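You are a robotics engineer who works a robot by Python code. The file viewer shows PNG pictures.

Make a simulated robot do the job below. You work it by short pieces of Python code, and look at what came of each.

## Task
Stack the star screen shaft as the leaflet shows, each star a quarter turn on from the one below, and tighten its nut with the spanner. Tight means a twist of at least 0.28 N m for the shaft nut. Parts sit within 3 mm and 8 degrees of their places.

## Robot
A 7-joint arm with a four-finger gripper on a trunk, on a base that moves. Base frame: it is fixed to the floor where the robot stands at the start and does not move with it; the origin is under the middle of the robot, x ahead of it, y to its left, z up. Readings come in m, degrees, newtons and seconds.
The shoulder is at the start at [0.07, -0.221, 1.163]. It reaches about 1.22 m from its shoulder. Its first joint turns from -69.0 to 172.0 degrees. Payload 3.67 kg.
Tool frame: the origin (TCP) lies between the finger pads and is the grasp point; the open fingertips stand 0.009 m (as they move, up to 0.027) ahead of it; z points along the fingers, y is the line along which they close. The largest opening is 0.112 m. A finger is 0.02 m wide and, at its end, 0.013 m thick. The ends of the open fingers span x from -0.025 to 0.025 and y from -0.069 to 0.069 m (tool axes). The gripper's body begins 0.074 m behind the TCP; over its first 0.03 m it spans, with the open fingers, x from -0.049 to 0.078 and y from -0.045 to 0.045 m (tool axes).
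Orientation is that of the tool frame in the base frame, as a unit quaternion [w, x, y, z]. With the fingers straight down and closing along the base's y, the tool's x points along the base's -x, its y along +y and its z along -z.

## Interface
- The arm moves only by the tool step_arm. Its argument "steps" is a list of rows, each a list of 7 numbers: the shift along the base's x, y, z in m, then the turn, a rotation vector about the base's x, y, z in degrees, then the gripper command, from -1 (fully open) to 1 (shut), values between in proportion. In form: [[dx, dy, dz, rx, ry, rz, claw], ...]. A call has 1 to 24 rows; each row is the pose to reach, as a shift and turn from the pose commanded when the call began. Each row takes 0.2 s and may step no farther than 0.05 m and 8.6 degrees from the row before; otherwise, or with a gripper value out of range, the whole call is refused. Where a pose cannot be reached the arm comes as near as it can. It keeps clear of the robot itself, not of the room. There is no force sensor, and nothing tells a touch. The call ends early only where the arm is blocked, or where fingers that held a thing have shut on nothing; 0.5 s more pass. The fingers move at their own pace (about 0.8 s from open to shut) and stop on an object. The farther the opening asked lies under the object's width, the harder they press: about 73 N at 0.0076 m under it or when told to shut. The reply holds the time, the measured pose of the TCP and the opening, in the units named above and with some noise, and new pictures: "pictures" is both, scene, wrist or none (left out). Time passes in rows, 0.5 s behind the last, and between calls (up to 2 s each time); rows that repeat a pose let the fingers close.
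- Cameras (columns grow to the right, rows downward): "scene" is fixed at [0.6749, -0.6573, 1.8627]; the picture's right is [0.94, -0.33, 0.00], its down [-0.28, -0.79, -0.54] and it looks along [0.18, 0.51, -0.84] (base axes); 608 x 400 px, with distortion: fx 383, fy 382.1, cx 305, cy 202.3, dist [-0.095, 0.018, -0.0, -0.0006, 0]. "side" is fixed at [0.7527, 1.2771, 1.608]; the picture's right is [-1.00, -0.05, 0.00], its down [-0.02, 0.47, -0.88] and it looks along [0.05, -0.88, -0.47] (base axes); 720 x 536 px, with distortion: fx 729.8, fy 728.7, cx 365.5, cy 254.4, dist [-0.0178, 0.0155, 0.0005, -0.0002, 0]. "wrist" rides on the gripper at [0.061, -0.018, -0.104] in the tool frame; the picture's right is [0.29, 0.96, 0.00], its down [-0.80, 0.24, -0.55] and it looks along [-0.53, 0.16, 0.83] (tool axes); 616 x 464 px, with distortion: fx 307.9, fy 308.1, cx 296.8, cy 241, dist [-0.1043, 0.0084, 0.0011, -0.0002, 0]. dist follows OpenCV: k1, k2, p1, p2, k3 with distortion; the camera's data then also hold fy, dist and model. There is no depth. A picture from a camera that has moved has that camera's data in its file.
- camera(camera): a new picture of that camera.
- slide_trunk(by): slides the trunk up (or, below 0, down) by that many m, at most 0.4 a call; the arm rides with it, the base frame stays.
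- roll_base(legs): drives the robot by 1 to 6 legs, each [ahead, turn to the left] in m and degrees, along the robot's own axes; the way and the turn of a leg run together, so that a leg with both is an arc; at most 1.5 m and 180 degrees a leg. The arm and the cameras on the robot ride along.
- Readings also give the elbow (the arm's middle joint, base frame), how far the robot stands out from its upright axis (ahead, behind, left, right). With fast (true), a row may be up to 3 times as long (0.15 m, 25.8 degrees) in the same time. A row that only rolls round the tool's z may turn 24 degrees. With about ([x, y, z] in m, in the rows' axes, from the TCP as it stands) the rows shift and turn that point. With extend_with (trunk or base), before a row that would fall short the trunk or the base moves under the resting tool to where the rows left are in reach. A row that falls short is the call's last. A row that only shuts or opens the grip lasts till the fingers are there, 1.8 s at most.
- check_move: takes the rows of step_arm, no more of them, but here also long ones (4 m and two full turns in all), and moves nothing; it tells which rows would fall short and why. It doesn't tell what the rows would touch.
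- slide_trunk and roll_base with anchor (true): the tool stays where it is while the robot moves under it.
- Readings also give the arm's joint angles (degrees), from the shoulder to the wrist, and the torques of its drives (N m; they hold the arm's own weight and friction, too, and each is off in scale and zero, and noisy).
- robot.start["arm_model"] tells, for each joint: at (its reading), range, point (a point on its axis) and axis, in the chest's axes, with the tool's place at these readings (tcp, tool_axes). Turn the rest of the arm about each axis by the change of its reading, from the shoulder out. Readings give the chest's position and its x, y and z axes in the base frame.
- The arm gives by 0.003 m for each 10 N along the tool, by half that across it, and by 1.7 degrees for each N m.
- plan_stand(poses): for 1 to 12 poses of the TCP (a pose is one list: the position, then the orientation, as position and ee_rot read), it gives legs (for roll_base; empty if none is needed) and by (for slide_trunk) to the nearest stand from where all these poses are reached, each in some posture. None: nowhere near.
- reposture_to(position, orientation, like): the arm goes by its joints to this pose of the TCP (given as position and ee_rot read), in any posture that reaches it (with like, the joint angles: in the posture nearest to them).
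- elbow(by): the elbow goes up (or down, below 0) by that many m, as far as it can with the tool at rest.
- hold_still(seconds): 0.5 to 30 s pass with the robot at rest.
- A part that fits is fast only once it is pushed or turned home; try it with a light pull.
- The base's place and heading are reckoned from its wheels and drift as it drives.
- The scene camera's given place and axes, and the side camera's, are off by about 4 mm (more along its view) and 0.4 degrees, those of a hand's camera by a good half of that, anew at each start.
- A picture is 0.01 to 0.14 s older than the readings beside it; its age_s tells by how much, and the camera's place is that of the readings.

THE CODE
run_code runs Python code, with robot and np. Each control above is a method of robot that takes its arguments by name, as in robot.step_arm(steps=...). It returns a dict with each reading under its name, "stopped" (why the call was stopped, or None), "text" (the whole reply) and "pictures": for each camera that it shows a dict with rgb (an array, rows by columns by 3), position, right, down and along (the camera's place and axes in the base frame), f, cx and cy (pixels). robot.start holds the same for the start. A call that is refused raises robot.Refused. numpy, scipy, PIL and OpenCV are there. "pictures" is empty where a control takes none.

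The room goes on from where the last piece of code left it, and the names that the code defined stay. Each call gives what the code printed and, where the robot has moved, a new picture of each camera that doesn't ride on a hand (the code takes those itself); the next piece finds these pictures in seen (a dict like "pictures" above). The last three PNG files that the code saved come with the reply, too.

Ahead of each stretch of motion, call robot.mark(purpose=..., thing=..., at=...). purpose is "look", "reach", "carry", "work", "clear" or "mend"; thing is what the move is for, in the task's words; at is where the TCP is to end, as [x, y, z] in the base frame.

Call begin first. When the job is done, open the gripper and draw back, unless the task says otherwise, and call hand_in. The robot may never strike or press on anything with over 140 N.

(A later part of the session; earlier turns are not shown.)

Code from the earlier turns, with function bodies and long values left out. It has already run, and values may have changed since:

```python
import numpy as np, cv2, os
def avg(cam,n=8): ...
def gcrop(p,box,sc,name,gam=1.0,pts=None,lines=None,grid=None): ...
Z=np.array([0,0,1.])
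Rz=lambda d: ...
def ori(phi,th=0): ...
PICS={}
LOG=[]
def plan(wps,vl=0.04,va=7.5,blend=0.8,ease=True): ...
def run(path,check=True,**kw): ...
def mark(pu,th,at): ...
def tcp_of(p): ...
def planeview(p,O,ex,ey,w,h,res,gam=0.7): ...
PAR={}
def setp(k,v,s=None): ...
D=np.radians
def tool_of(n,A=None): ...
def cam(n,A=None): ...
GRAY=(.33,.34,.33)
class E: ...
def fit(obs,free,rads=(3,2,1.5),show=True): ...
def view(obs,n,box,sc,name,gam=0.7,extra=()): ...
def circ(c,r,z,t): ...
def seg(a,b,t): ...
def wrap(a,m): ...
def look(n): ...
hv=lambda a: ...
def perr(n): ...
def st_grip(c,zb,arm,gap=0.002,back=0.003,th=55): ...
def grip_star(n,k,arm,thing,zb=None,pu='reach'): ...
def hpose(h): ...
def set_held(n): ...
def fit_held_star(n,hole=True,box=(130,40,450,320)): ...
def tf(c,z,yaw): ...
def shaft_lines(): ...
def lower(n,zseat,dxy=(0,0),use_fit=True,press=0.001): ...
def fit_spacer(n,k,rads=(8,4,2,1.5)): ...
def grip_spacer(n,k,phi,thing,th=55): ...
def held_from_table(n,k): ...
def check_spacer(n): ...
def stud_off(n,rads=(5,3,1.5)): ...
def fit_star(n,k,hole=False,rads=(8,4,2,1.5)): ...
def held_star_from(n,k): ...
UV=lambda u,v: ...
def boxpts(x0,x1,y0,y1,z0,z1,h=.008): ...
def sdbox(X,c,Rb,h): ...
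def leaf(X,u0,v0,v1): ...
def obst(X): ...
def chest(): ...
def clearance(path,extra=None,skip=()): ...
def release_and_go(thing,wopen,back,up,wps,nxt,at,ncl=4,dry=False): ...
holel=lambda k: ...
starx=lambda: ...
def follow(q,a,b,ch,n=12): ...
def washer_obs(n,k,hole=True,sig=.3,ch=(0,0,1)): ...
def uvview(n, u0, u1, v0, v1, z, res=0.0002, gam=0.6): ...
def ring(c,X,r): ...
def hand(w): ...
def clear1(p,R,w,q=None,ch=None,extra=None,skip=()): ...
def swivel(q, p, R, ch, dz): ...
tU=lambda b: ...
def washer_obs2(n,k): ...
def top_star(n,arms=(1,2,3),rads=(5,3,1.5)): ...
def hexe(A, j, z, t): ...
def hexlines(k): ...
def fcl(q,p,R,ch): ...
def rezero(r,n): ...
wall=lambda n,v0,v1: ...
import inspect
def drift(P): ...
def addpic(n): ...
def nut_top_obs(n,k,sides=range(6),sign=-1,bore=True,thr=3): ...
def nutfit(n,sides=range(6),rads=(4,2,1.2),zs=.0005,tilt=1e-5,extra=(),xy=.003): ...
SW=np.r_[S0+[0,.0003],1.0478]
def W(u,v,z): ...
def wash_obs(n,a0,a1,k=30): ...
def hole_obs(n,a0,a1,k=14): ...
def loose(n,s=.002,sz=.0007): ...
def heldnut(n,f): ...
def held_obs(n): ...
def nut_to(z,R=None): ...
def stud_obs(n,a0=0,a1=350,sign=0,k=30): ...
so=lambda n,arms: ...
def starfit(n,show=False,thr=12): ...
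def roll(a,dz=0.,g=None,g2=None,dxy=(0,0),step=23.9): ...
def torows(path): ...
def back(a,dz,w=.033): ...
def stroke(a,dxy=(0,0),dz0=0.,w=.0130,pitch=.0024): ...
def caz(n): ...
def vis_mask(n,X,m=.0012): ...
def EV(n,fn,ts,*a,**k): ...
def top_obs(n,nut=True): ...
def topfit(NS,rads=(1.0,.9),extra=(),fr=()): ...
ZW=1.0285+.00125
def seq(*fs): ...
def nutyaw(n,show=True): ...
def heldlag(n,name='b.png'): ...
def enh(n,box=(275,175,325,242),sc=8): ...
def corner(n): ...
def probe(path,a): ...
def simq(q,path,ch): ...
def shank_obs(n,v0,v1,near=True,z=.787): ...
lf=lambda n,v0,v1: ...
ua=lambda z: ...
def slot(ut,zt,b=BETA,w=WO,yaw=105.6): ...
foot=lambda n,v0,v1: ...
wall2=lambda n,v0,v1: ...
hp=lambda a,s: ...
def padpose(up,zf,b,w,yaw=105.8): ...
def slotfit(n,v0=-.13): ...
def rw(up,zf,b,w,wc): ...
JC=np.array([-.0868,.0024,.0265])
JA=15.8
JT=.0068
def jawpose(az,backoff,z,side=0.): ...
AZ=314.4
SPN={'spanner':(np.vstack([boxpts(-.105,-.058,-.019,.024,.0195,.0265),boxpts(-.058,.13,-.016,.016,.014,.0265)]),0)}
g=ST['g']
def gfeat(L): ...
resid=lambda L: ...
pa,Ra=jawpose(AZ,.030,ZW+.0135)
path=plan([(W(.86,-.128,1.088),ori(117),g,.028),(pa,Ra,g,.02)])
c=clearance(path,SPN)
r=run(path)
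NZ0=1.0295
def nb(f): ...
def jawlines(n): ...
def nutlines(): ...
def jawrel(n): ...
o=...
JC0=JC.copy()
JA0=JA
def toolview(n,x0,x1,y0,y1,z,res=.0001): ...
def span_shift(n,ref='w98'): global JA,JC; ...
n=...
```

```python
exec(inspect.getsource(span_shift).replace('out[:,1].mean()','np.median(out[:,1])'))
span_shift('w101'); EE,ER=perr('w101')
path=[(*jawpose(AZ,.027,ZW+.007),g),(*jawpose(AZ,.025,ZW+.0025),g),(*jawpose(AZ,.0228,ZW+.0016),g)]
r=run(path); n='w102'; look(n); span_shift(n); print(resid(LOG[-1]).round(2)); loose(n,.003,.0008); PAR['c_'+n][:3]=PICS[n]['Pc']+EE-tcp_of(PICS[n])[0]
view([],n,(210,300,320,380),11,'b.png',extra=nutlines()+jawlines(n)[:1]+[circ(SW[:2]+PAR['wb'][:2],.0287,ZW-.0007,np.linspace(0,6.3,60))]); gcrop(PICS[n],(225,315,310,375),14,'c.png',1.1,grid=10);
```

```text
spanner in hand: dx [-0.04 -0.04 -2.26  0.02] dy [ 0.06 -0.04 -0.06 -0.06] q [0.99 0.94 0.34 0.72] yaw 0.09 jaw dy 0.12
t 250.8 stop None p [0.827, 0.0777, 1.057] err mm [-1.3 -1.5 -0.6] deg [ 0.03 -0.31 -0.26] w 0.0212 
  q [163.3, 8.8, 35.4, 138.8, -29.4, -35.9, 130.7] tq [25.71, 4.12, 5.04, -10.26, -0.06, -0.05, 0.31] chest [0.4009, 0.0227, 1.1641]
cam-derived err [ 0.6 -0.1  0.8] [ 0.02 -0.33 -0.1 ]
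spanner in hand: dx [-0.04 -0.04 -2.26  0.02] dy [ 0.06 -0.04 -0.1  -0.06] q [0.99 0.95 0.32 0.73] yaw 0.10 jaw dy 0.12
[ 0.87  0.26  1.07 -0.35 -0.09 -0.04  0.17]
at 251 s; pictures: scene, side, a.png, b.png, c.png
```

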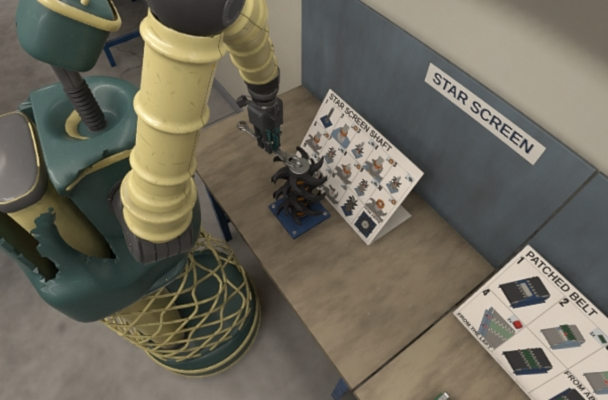

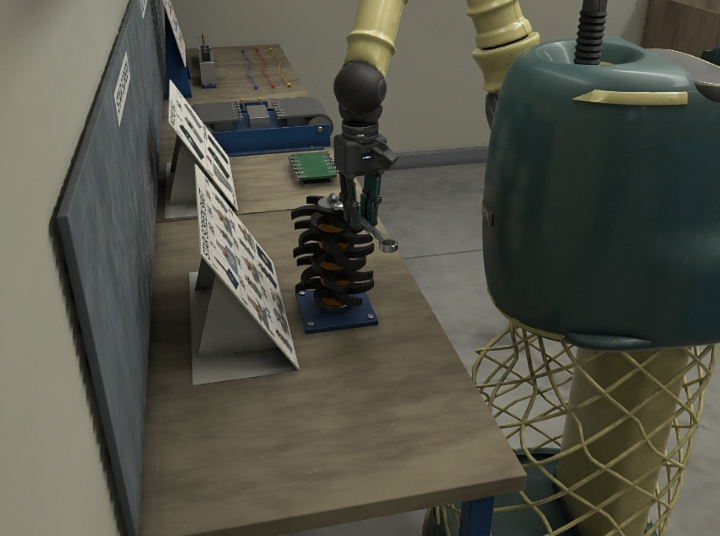

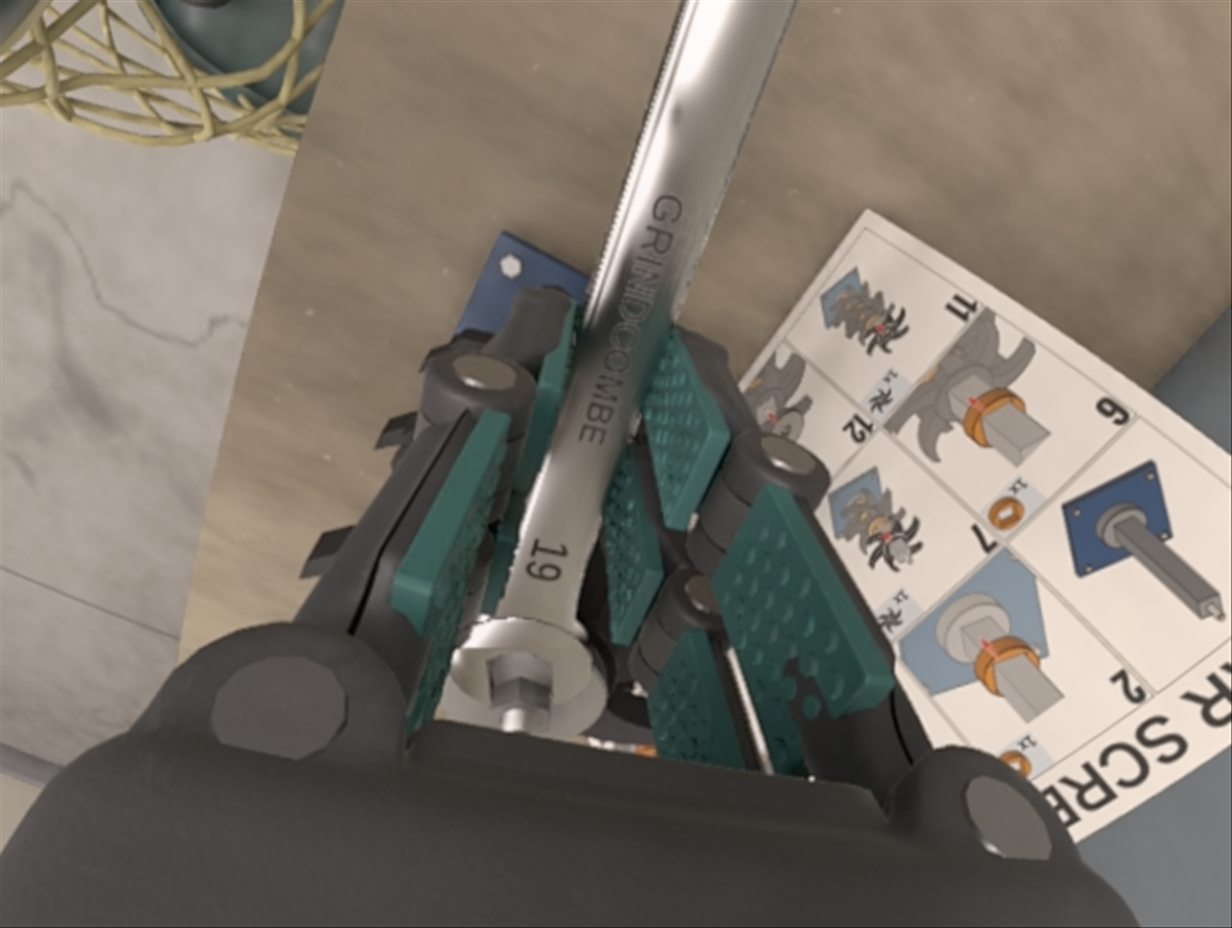

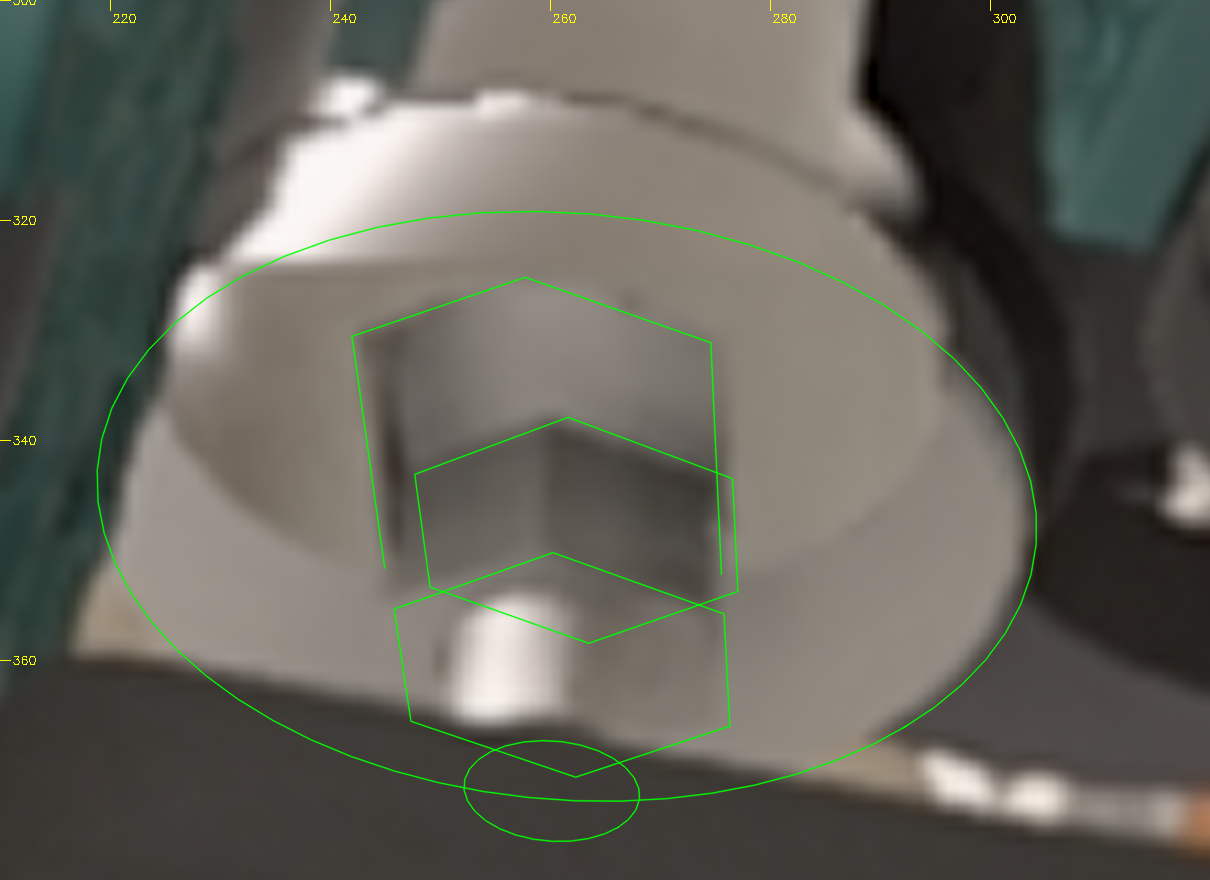

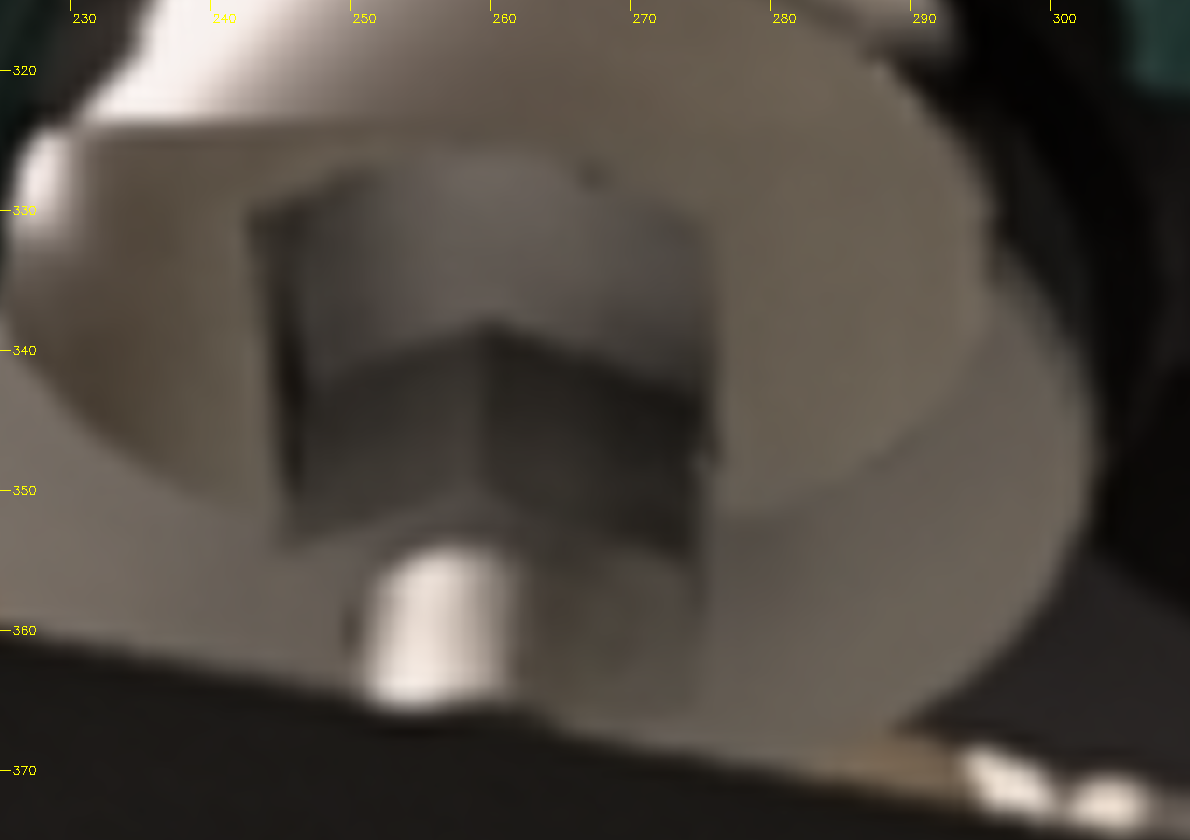

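```python
def nut_side_obs(n,j=2):
    return [E(n,lambda A,t:circ(SW[:2]+A['wb'][:2],A['wb'][2]-.0003,ZW-.0007,t),D(np.linspace(-5,48,12)),GRAY,-1,10),
   E(n,nb(lambda A,t:seg(.01097*hv(120),.01097*hv(120)+.0096*Z,t)),np.linspace(.15,.85,8),GRAY,0,4),
   E(n,nb(lambda A,t:hexe(A,1,.0096,t)),np.linspace(.15,.85,7),GRAY,0,3),E(n,nb(lambda A,t:hexe(A,2,.0096,t)),np.linspace(.15,.85,7),GRAY,0,3),
   E(n,nb(lambda A,t:hexe(A,1,0,t)),np.linspace(.25,.85,7),GRAY,0,3),E(n,nb(lambda A,t:hexe(A,2,0,t)),np.linspace(.15,.75,7),GRAY,0,3)]
n='w102'; o=nut_side_obs(n); fit(o,['c_'+n,'ny'],rads=(3,2,1.2)); view(o,n,(210,300,320,380),11,'b.png',extra=jawlines(n)); jawrel(n)
```

```text
rms 0.61 54
  c_w102 [0.97, 0.4, -0.37, 0.0, 0.05, 3.16] +- [0.37, 0.4, 0.41, 0.87, 0.85, 0.87]
  ny [246.51] +- [8.88]
w102 jaw az 314.23 (nut-jaw -0.10) backoff 22.78 side 0.75 above washer 1.89 perr [1.57 0.32 0.46] pitch [-0.06  0.17]
at 251 s; pictures: b.png
```

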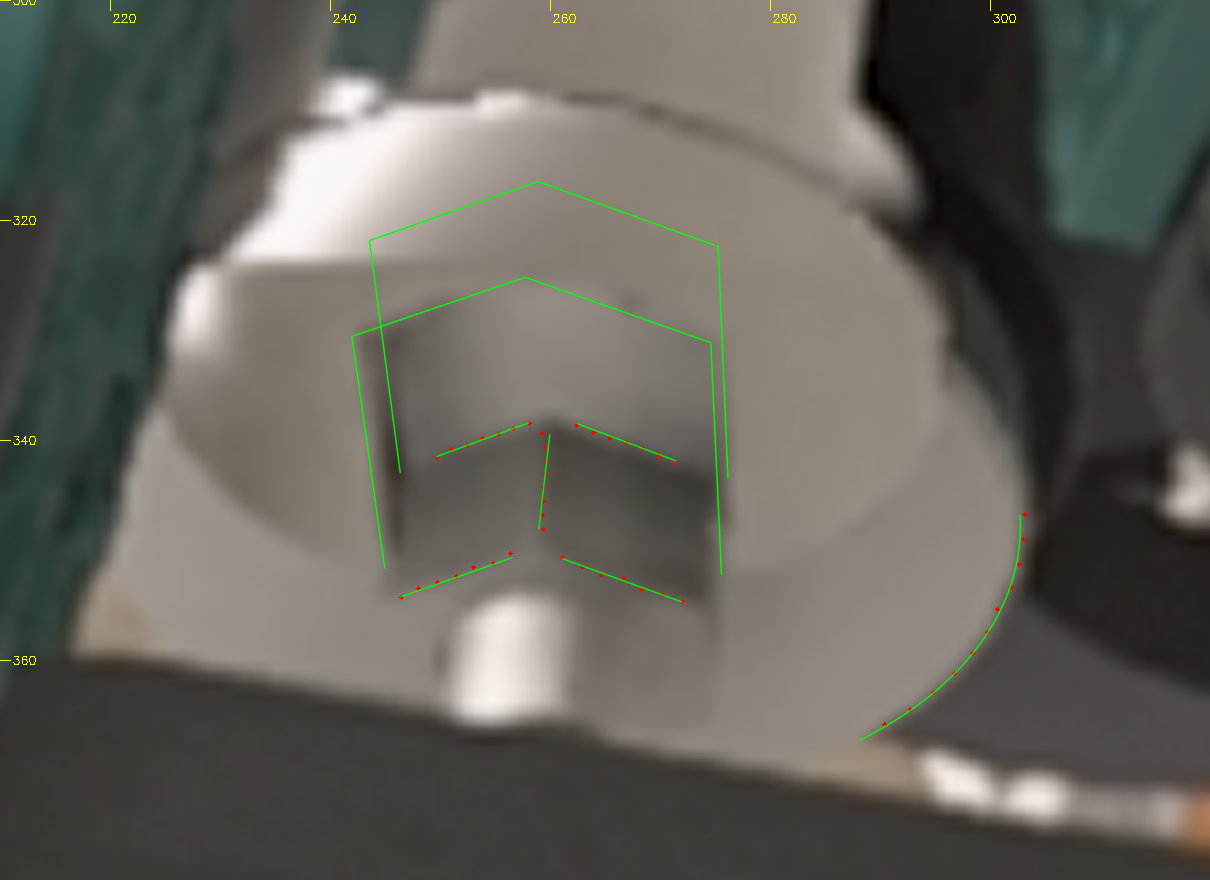

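```python
EE,ER=perr('w102'); AZ=314.3
path=[(*jawpose(AZ,b,ZW+.0015,-.00015),g) for b in(.0218,.0198,.0168)]
r=run(path); n='w103'; look(n); span_shift(n); print(resid(LOG[-1]).round(2))
def sidefit(n,obs=nut_side_obs,fr=('ny',)):
    loose(n,.003,.0008); PAR['c_'+n][:3]=PICS[n]['Pc']+EE-tcp_of(PICS[n])[0]; o=obs(n); fit(o,['c_'+n],rads=(3.5,2),show=False); fit(o,['c_'+n,*fr],rads=(1.5,1.2),show=False)
    view(o,n,(210,300,320,380),11,'b.png',extra=jawlines(n)[:1]); jawrel(n); gcrop(PICS[n],(225,310,310,370),14,'c.png',1.1,grid=10); return o
o=sidefit(n)
```

```text
t 251.7 stop None p [0.8286, 0.0746, 1.0585] err mm [-3.2  0.4  1.2] deg [ 0.37  0.26 -0.43] w 0.0212 
  q [162.9, 9.8, 35.0, 138.7, -29.2, -36.2, 130.0] tq [25.35, 3.87, 1.15, -11.3, -1.36, -1.3, -0.08] chest [0.4003, 0.0241, 1.163]
cam-derived err [-1.7  1.   2. ] [ 0.47  0.35 -0.27]
spanner in hand: dx [-0.04  0.02 -2.26  0.02] dy [ 0.06 -0.06 -0.06 -0.12] q [0.99 0.95 0.34 0.76] yaw 0.12 jaw dy 0.15
[ 0.21  0.43 -3.05 -1.41 -1.41 -1.3  -0.22]
w103 jaw az 314.15 (nut-jaw 0.01) backoff 20.70 side -0.62 above washer 0.92 perr [-0.9  2.7  1. ] pitch [ 0.73 -0.39]
at 252 s; pictures: scene, side, a.png, b.png, c.png
```

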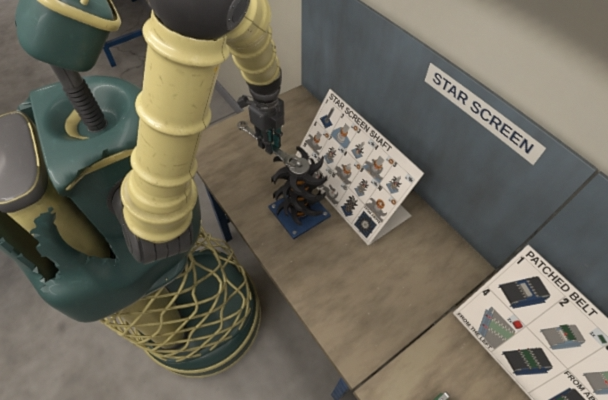

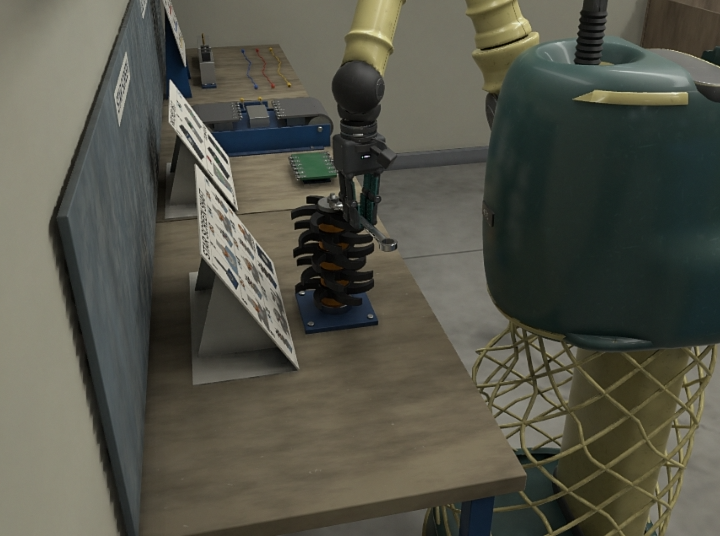

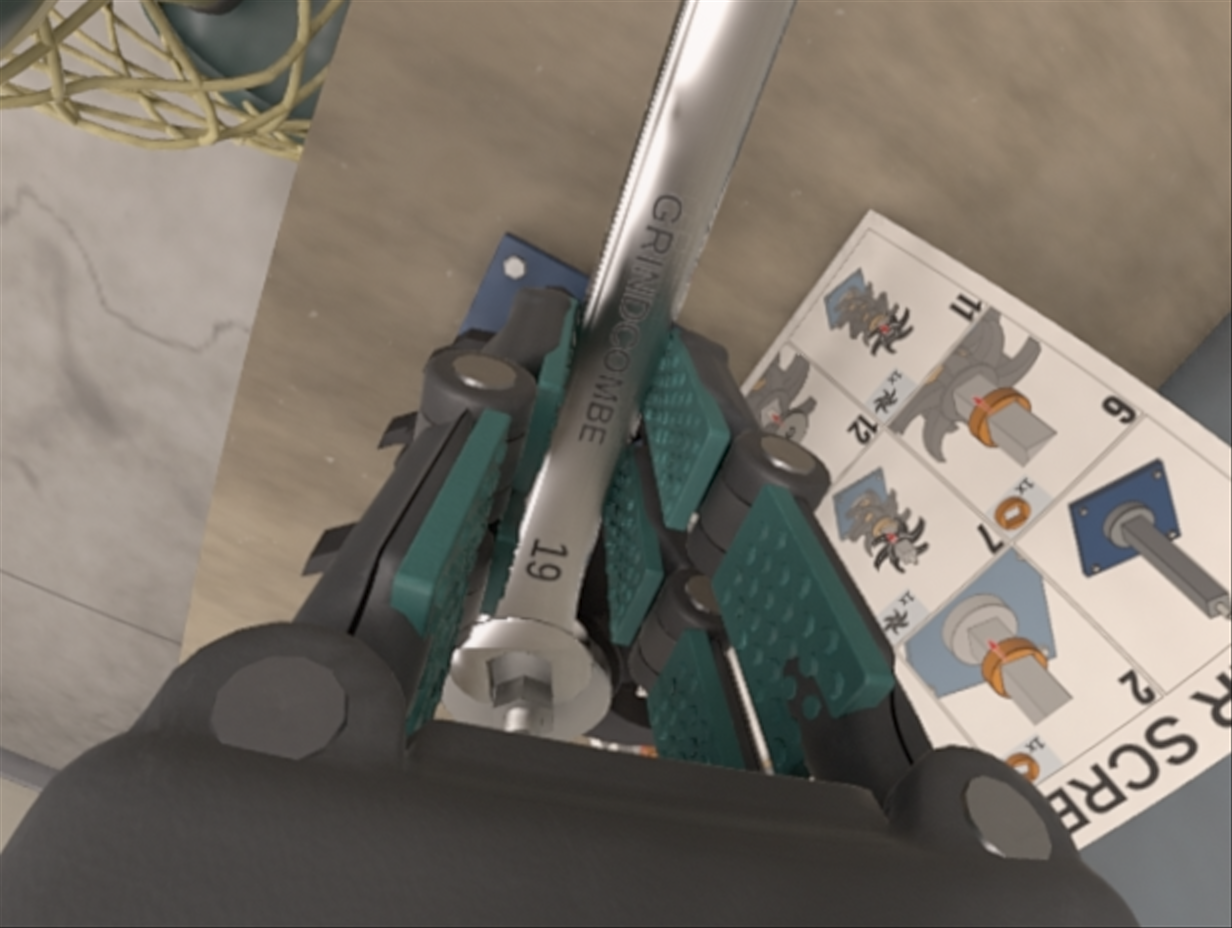

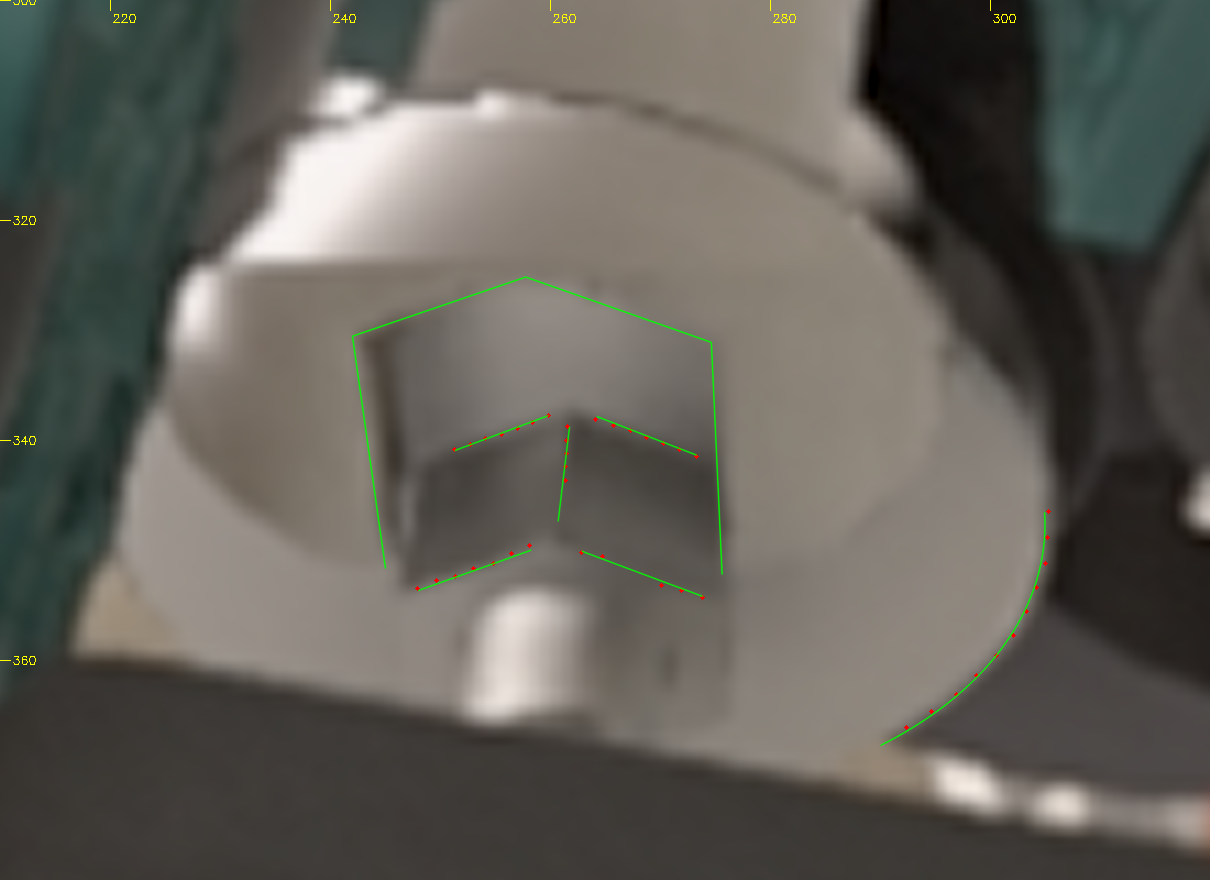

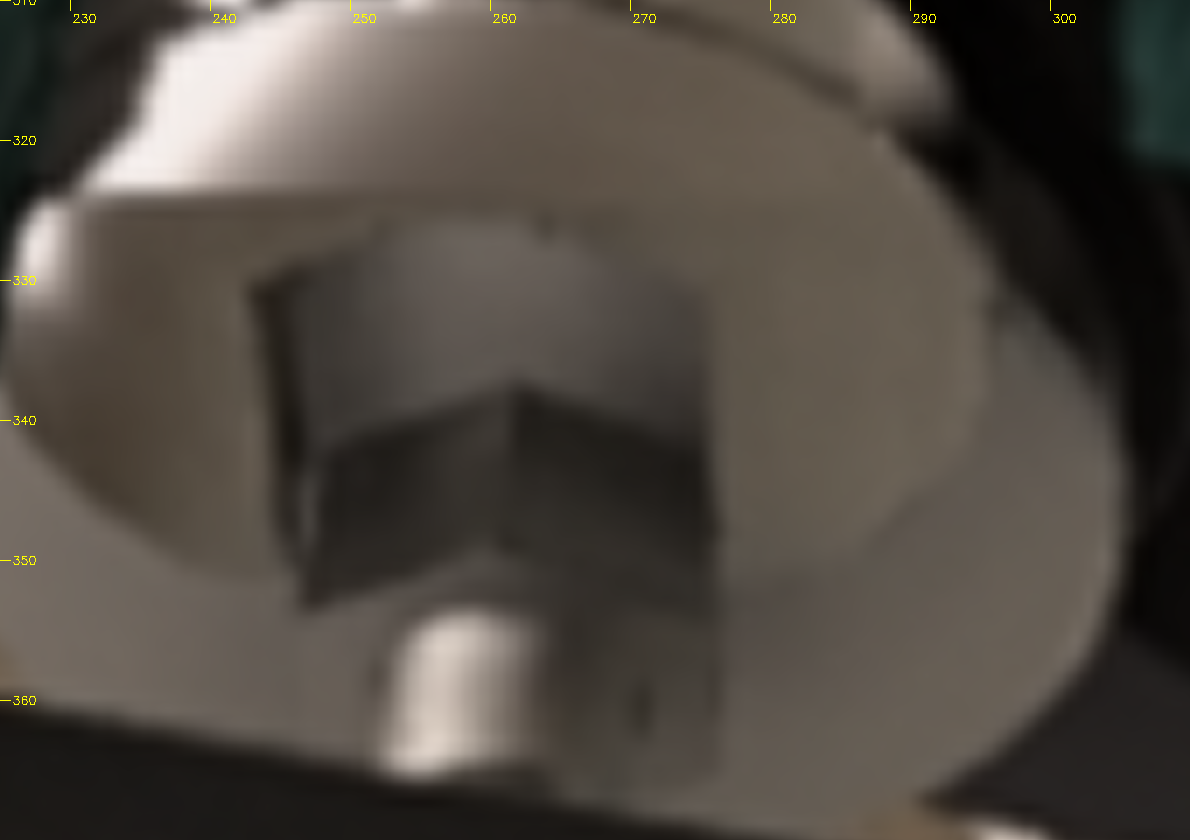

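```python
path=[(*jawpose(AZ,.0180,ZW+.0015,.0007),g),(*jawpose(AZ,.0165,ZW+.0015,.0007),g)]
r=run(path); n='w104'; look(n); span_shift(n); print(resid(LOG[-1]).round(2)); o=sidefit(n)
```

```text
t 252.2 stop None p [0.829, 0.0746, 1.0581] err mm [-3.6  0.   0.8] deg [ 0.31  0.16 -0.41] w 0.0212 
  q [163.0, 9.5, 35.0, 138.6, -29.1, -36.2, 130.2] tq [26.17, 3.92, 0.37, -10.78, -1.29, -1.1, 0.02] chest [0.4008, 0.0237, 1.1631]
cam-derived err [-2.6  1.2  0.6] [ 0.29  0.12 -0.4 ]
spanner in hand: dx [-0.04  0.   -2.26  0.04] dy [ 0.06 -0.06 -0.14 -0.12] q [0.99 0.95 0.32 0.78] yaw 0.14 jaw dy 0.16
[ 1.05  0.37 -3.77 -0.86 -1.33 -1.1  -0.12]
w104 jaw az 314.02 (nut-jaw -1.55) backoff 20.30 side -0.55 above washer 0.85 perr [-1.32  2.34  0.51] pitch [ 0.45 -0.27]
at 252 s; pictures: scene, side, a.png, b.png, c.png
```

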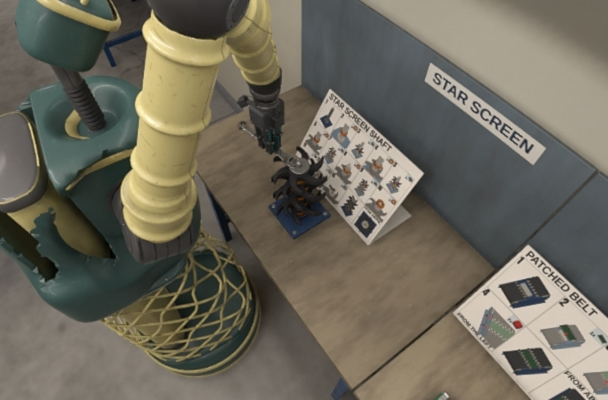

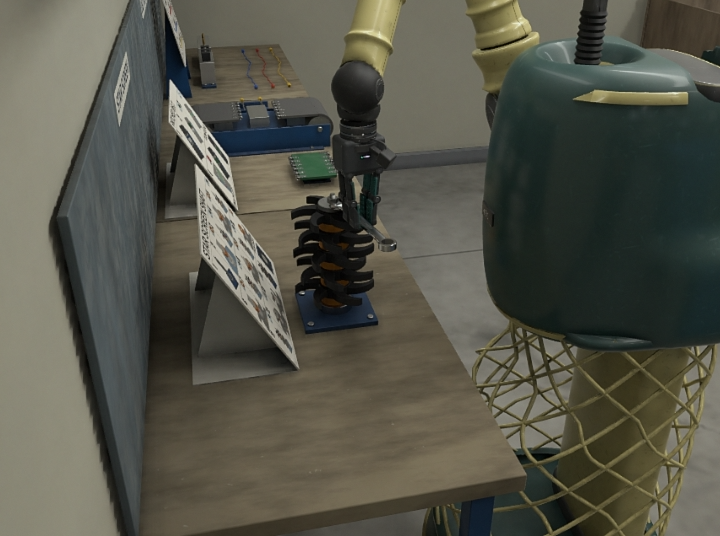

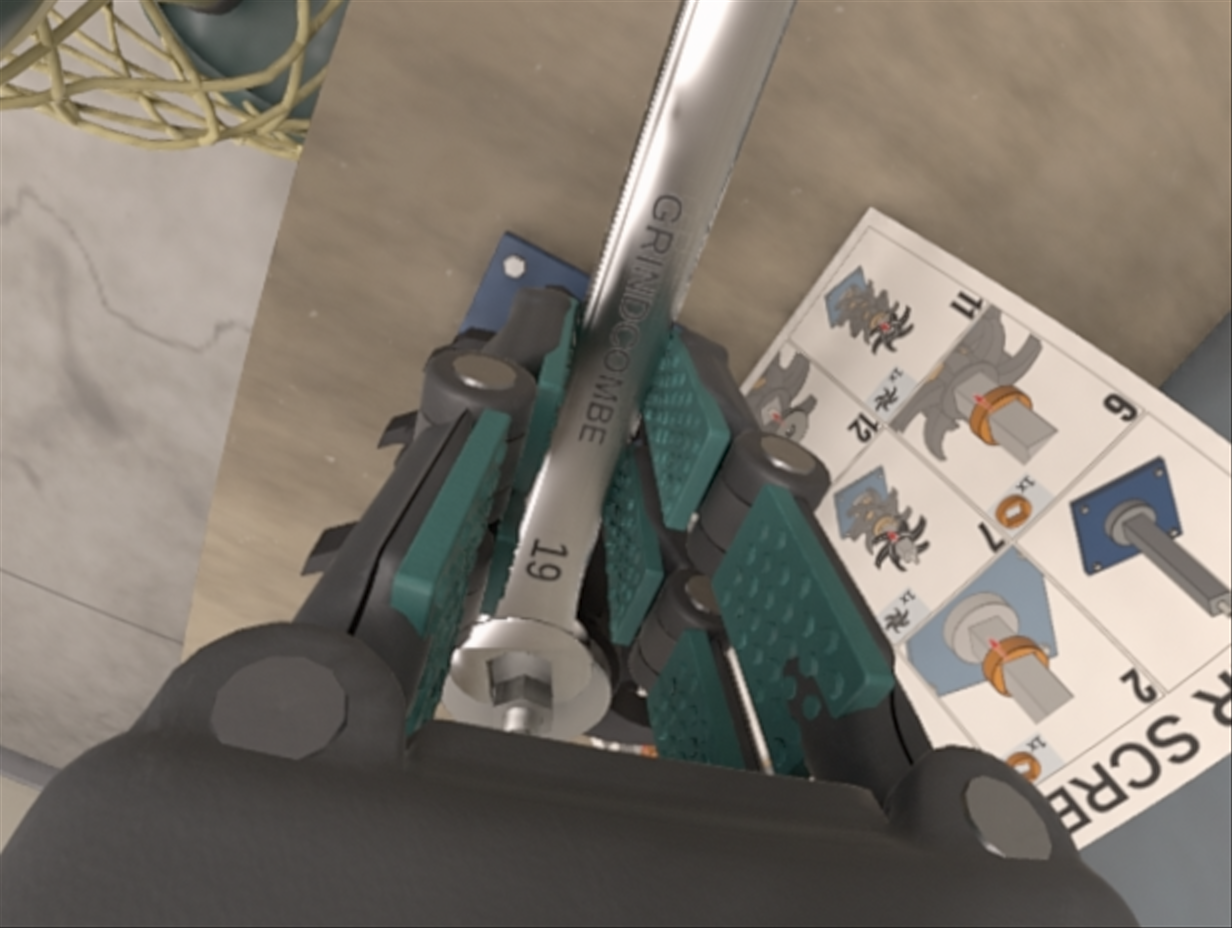

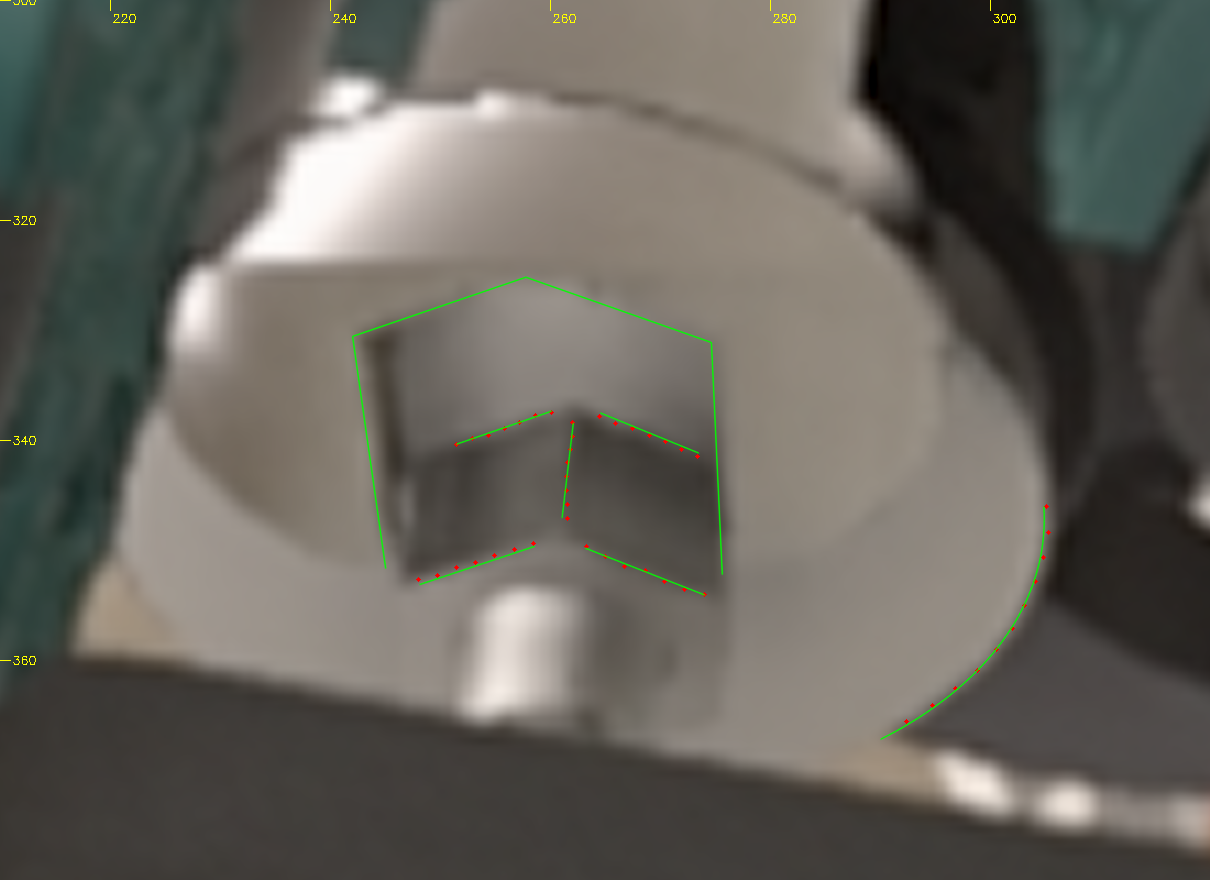

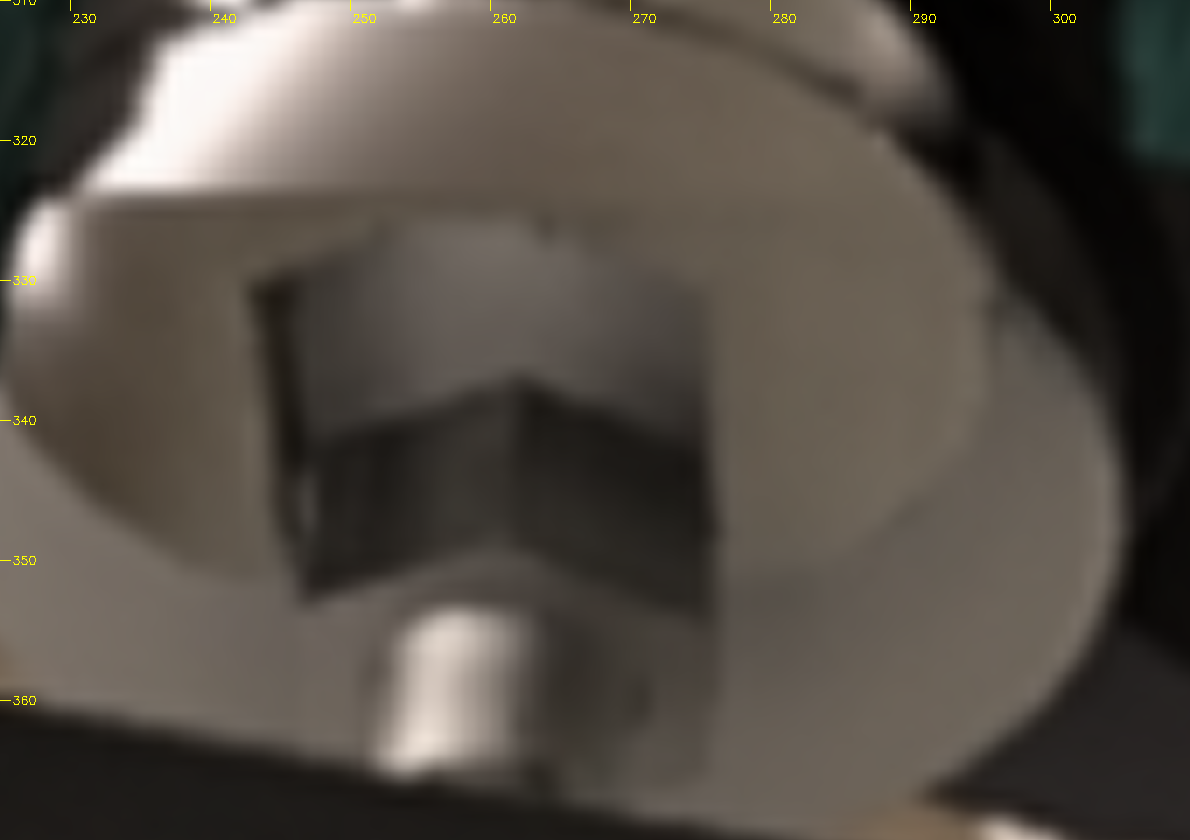

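```python
AZ=312.4; setp('ny',[D(12.4)],[D(2)])
path=[(*jawpose(AZ,.0197,ZW+.0017,.0008),g)]
r=run(path); n='w105'; look(n); span_shift(n); print(resid(LOG[-1]).round(2)); o=sidefit(n)
```

```text
t 252.9 stop None p [0.8318, 0.0771, 1.0583] err mm [-1.7 -1.7  0.8] deg [ 0.    0.09 -0.39] w 0.0212 
  q [163.1, 8.6, 34.9, 138.1, -28.2, -36.3, 131.2] tq [25.28, 4.56, 3.65, -10.32, -0.04, 0.06, 0.04] chest [0.4008, 0.0226, 1.1625]
cam-derived err [-0.5  0.4  1.8] [-0.09  0.14 -0.32]
spanner in hand: dx [-0.04  0.02 -2.26  0.04] dy [ 0.06 -0.04 -0.12 -0.12] q [0.99 0.95 0.32 0.72] yaw 0.13 jaw dy 0.16
[ 0.09  0.65 -0.32 -0.35 -0.08  0.08 -0.1 ]
w105 jaw az 312.18 (nut-jaw -1.87) backoff 21.35 side 0.05 above washer 1.82 perr [0.48 1.29 0.78] pitch [ 0.12 -0.48]
at 253 s; pictures: scene, side, a.png, b.png, c.png
```

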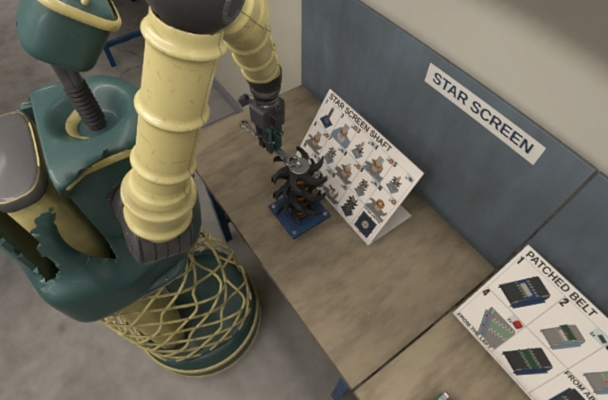

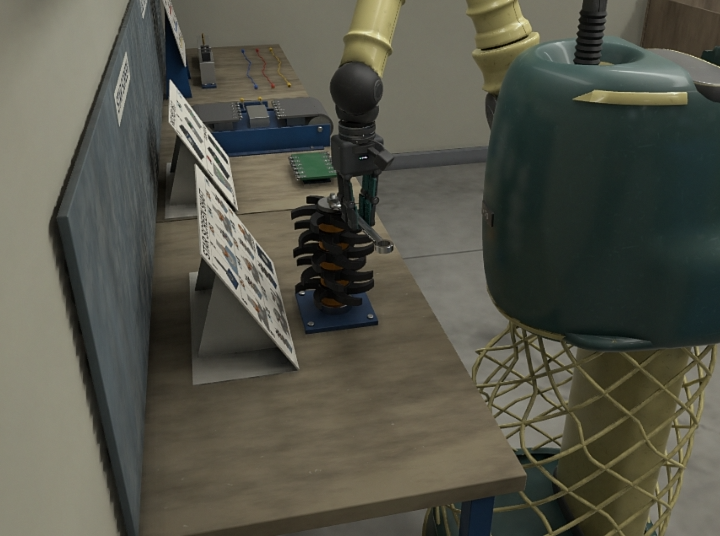

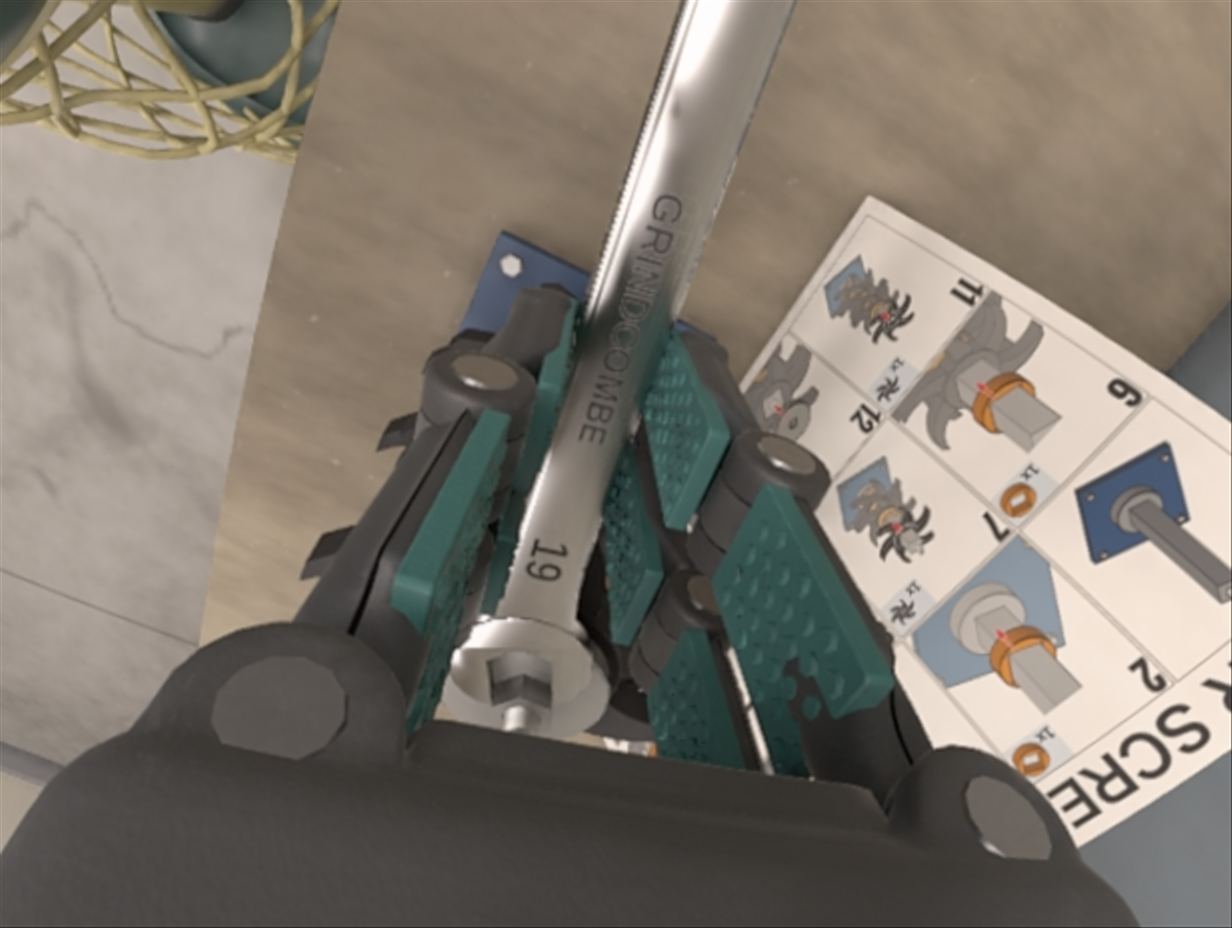

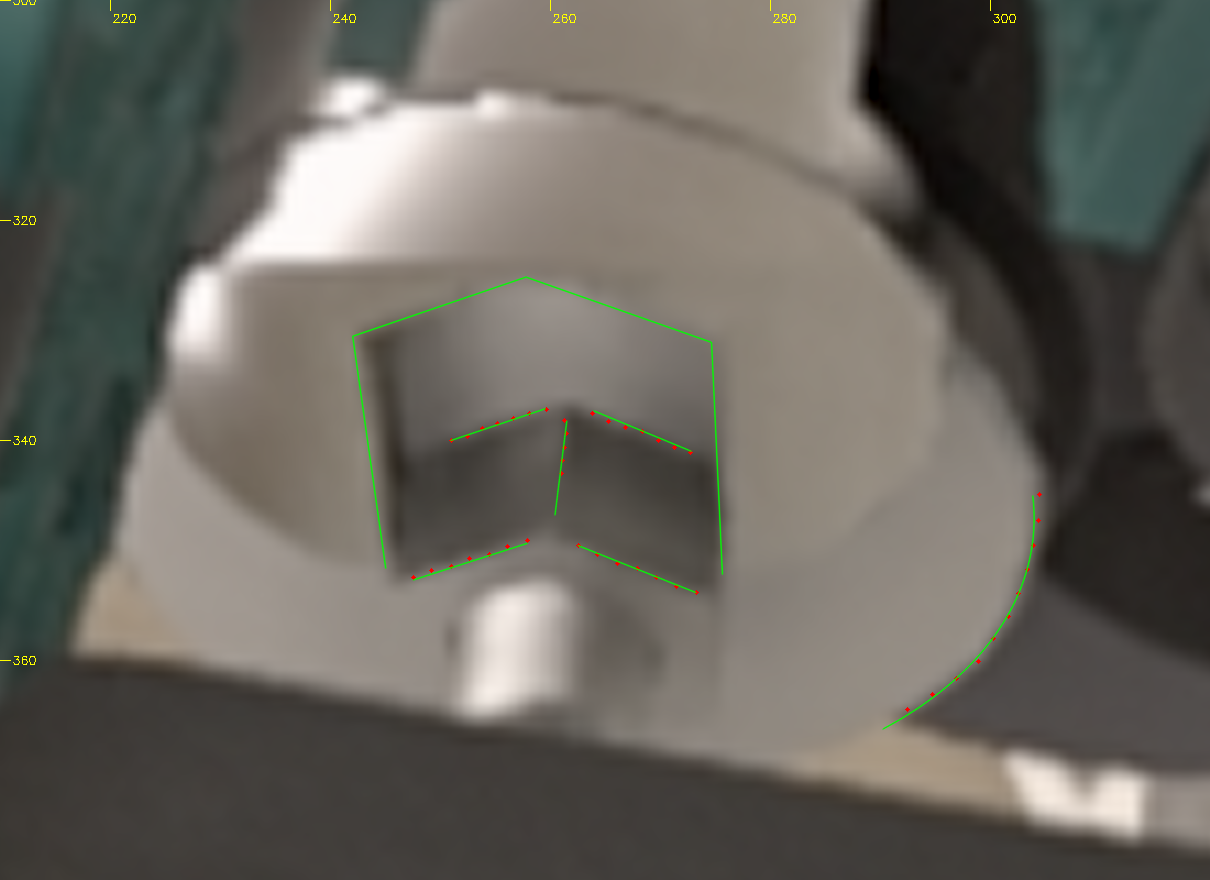

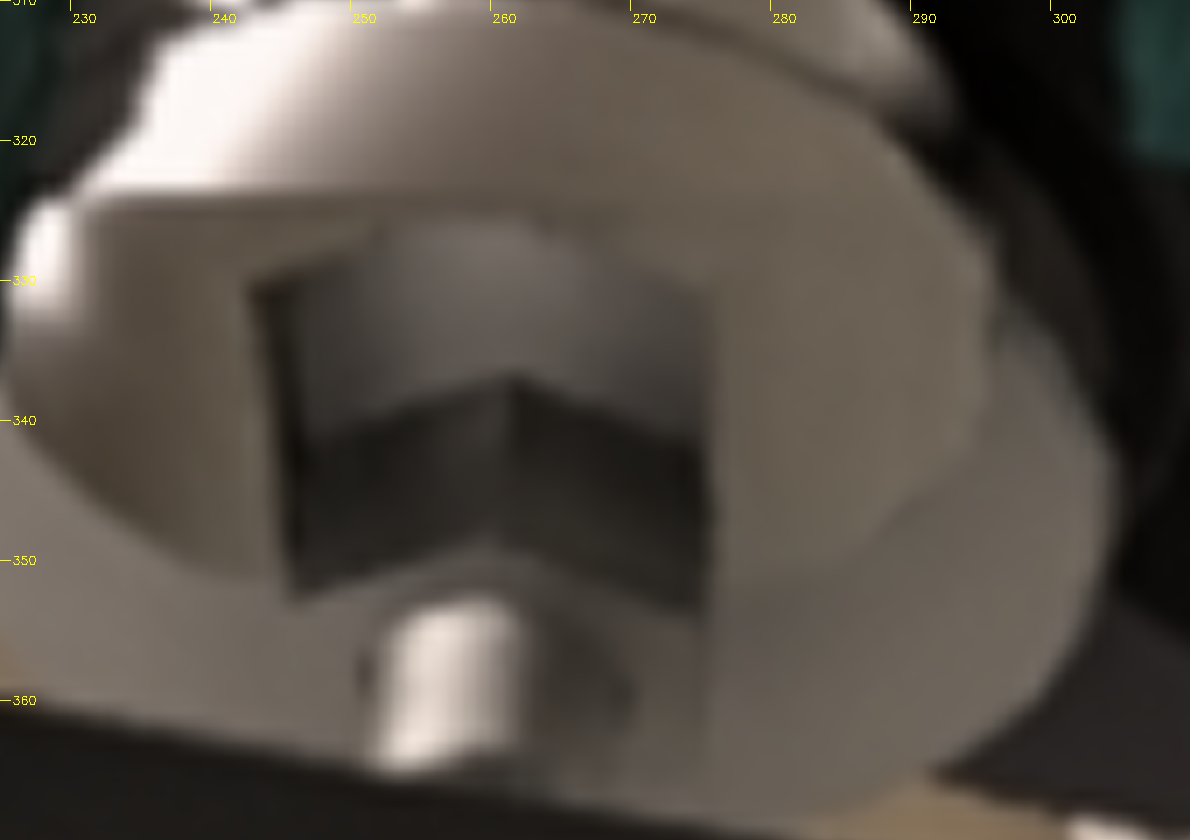

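```python
AZ=310.7
path=[(*jawpose(AZ,.0185,ZW+.0018,.00095),g),(*jawpose(AZ,.0160,ZW+.0018,.00095),g)]
r=run(path); n='w106'; look(n); span_shift(n); print(resid(LOG[-1]).round(2)); setp('ny',PAR['ny'],[D(3)]); o=sidefit(n)
```

```text
t 253.7 stop None p [0.8386, 0.0755, 1.0574] err mm [-0.2 -2.1 -0.2] deg [ 0.01  0.09 -0.45] w 0.0212 
  q [163.1, 8.5, 34.1, 137.7, -27.7, -36.2, 131.7] tq [26.79, 4.44, 4.22, -12.33, -0.06, 0.48, 0.04] chest [0.4008, 0.0221, 1.1625]
cam-derived err [-1.  -1.1  1.9] [ 0.02  0.15 -0.29]
spanner in hand: dx [-0.04  0.   -0.02  0.02] dy [ 0.06 -0.04 -0.12 -0.12] q [0.99 0.95 0.38 0.73] yaw 0.13 jaw dy 0.16
[ 1.37  0.6   0.27 -2.31 -0.1   0.49 -0.1 ]
w106 jaw az 310.50 (nut-jaw 1.28) backoff 17.03 side -0.38 above washer 2.16 perr [0.42 0.41 1.15] pitch [ 0.2  -0.44]
at 254 s; pictures: scene, side, a.png, b.png, c.png
```

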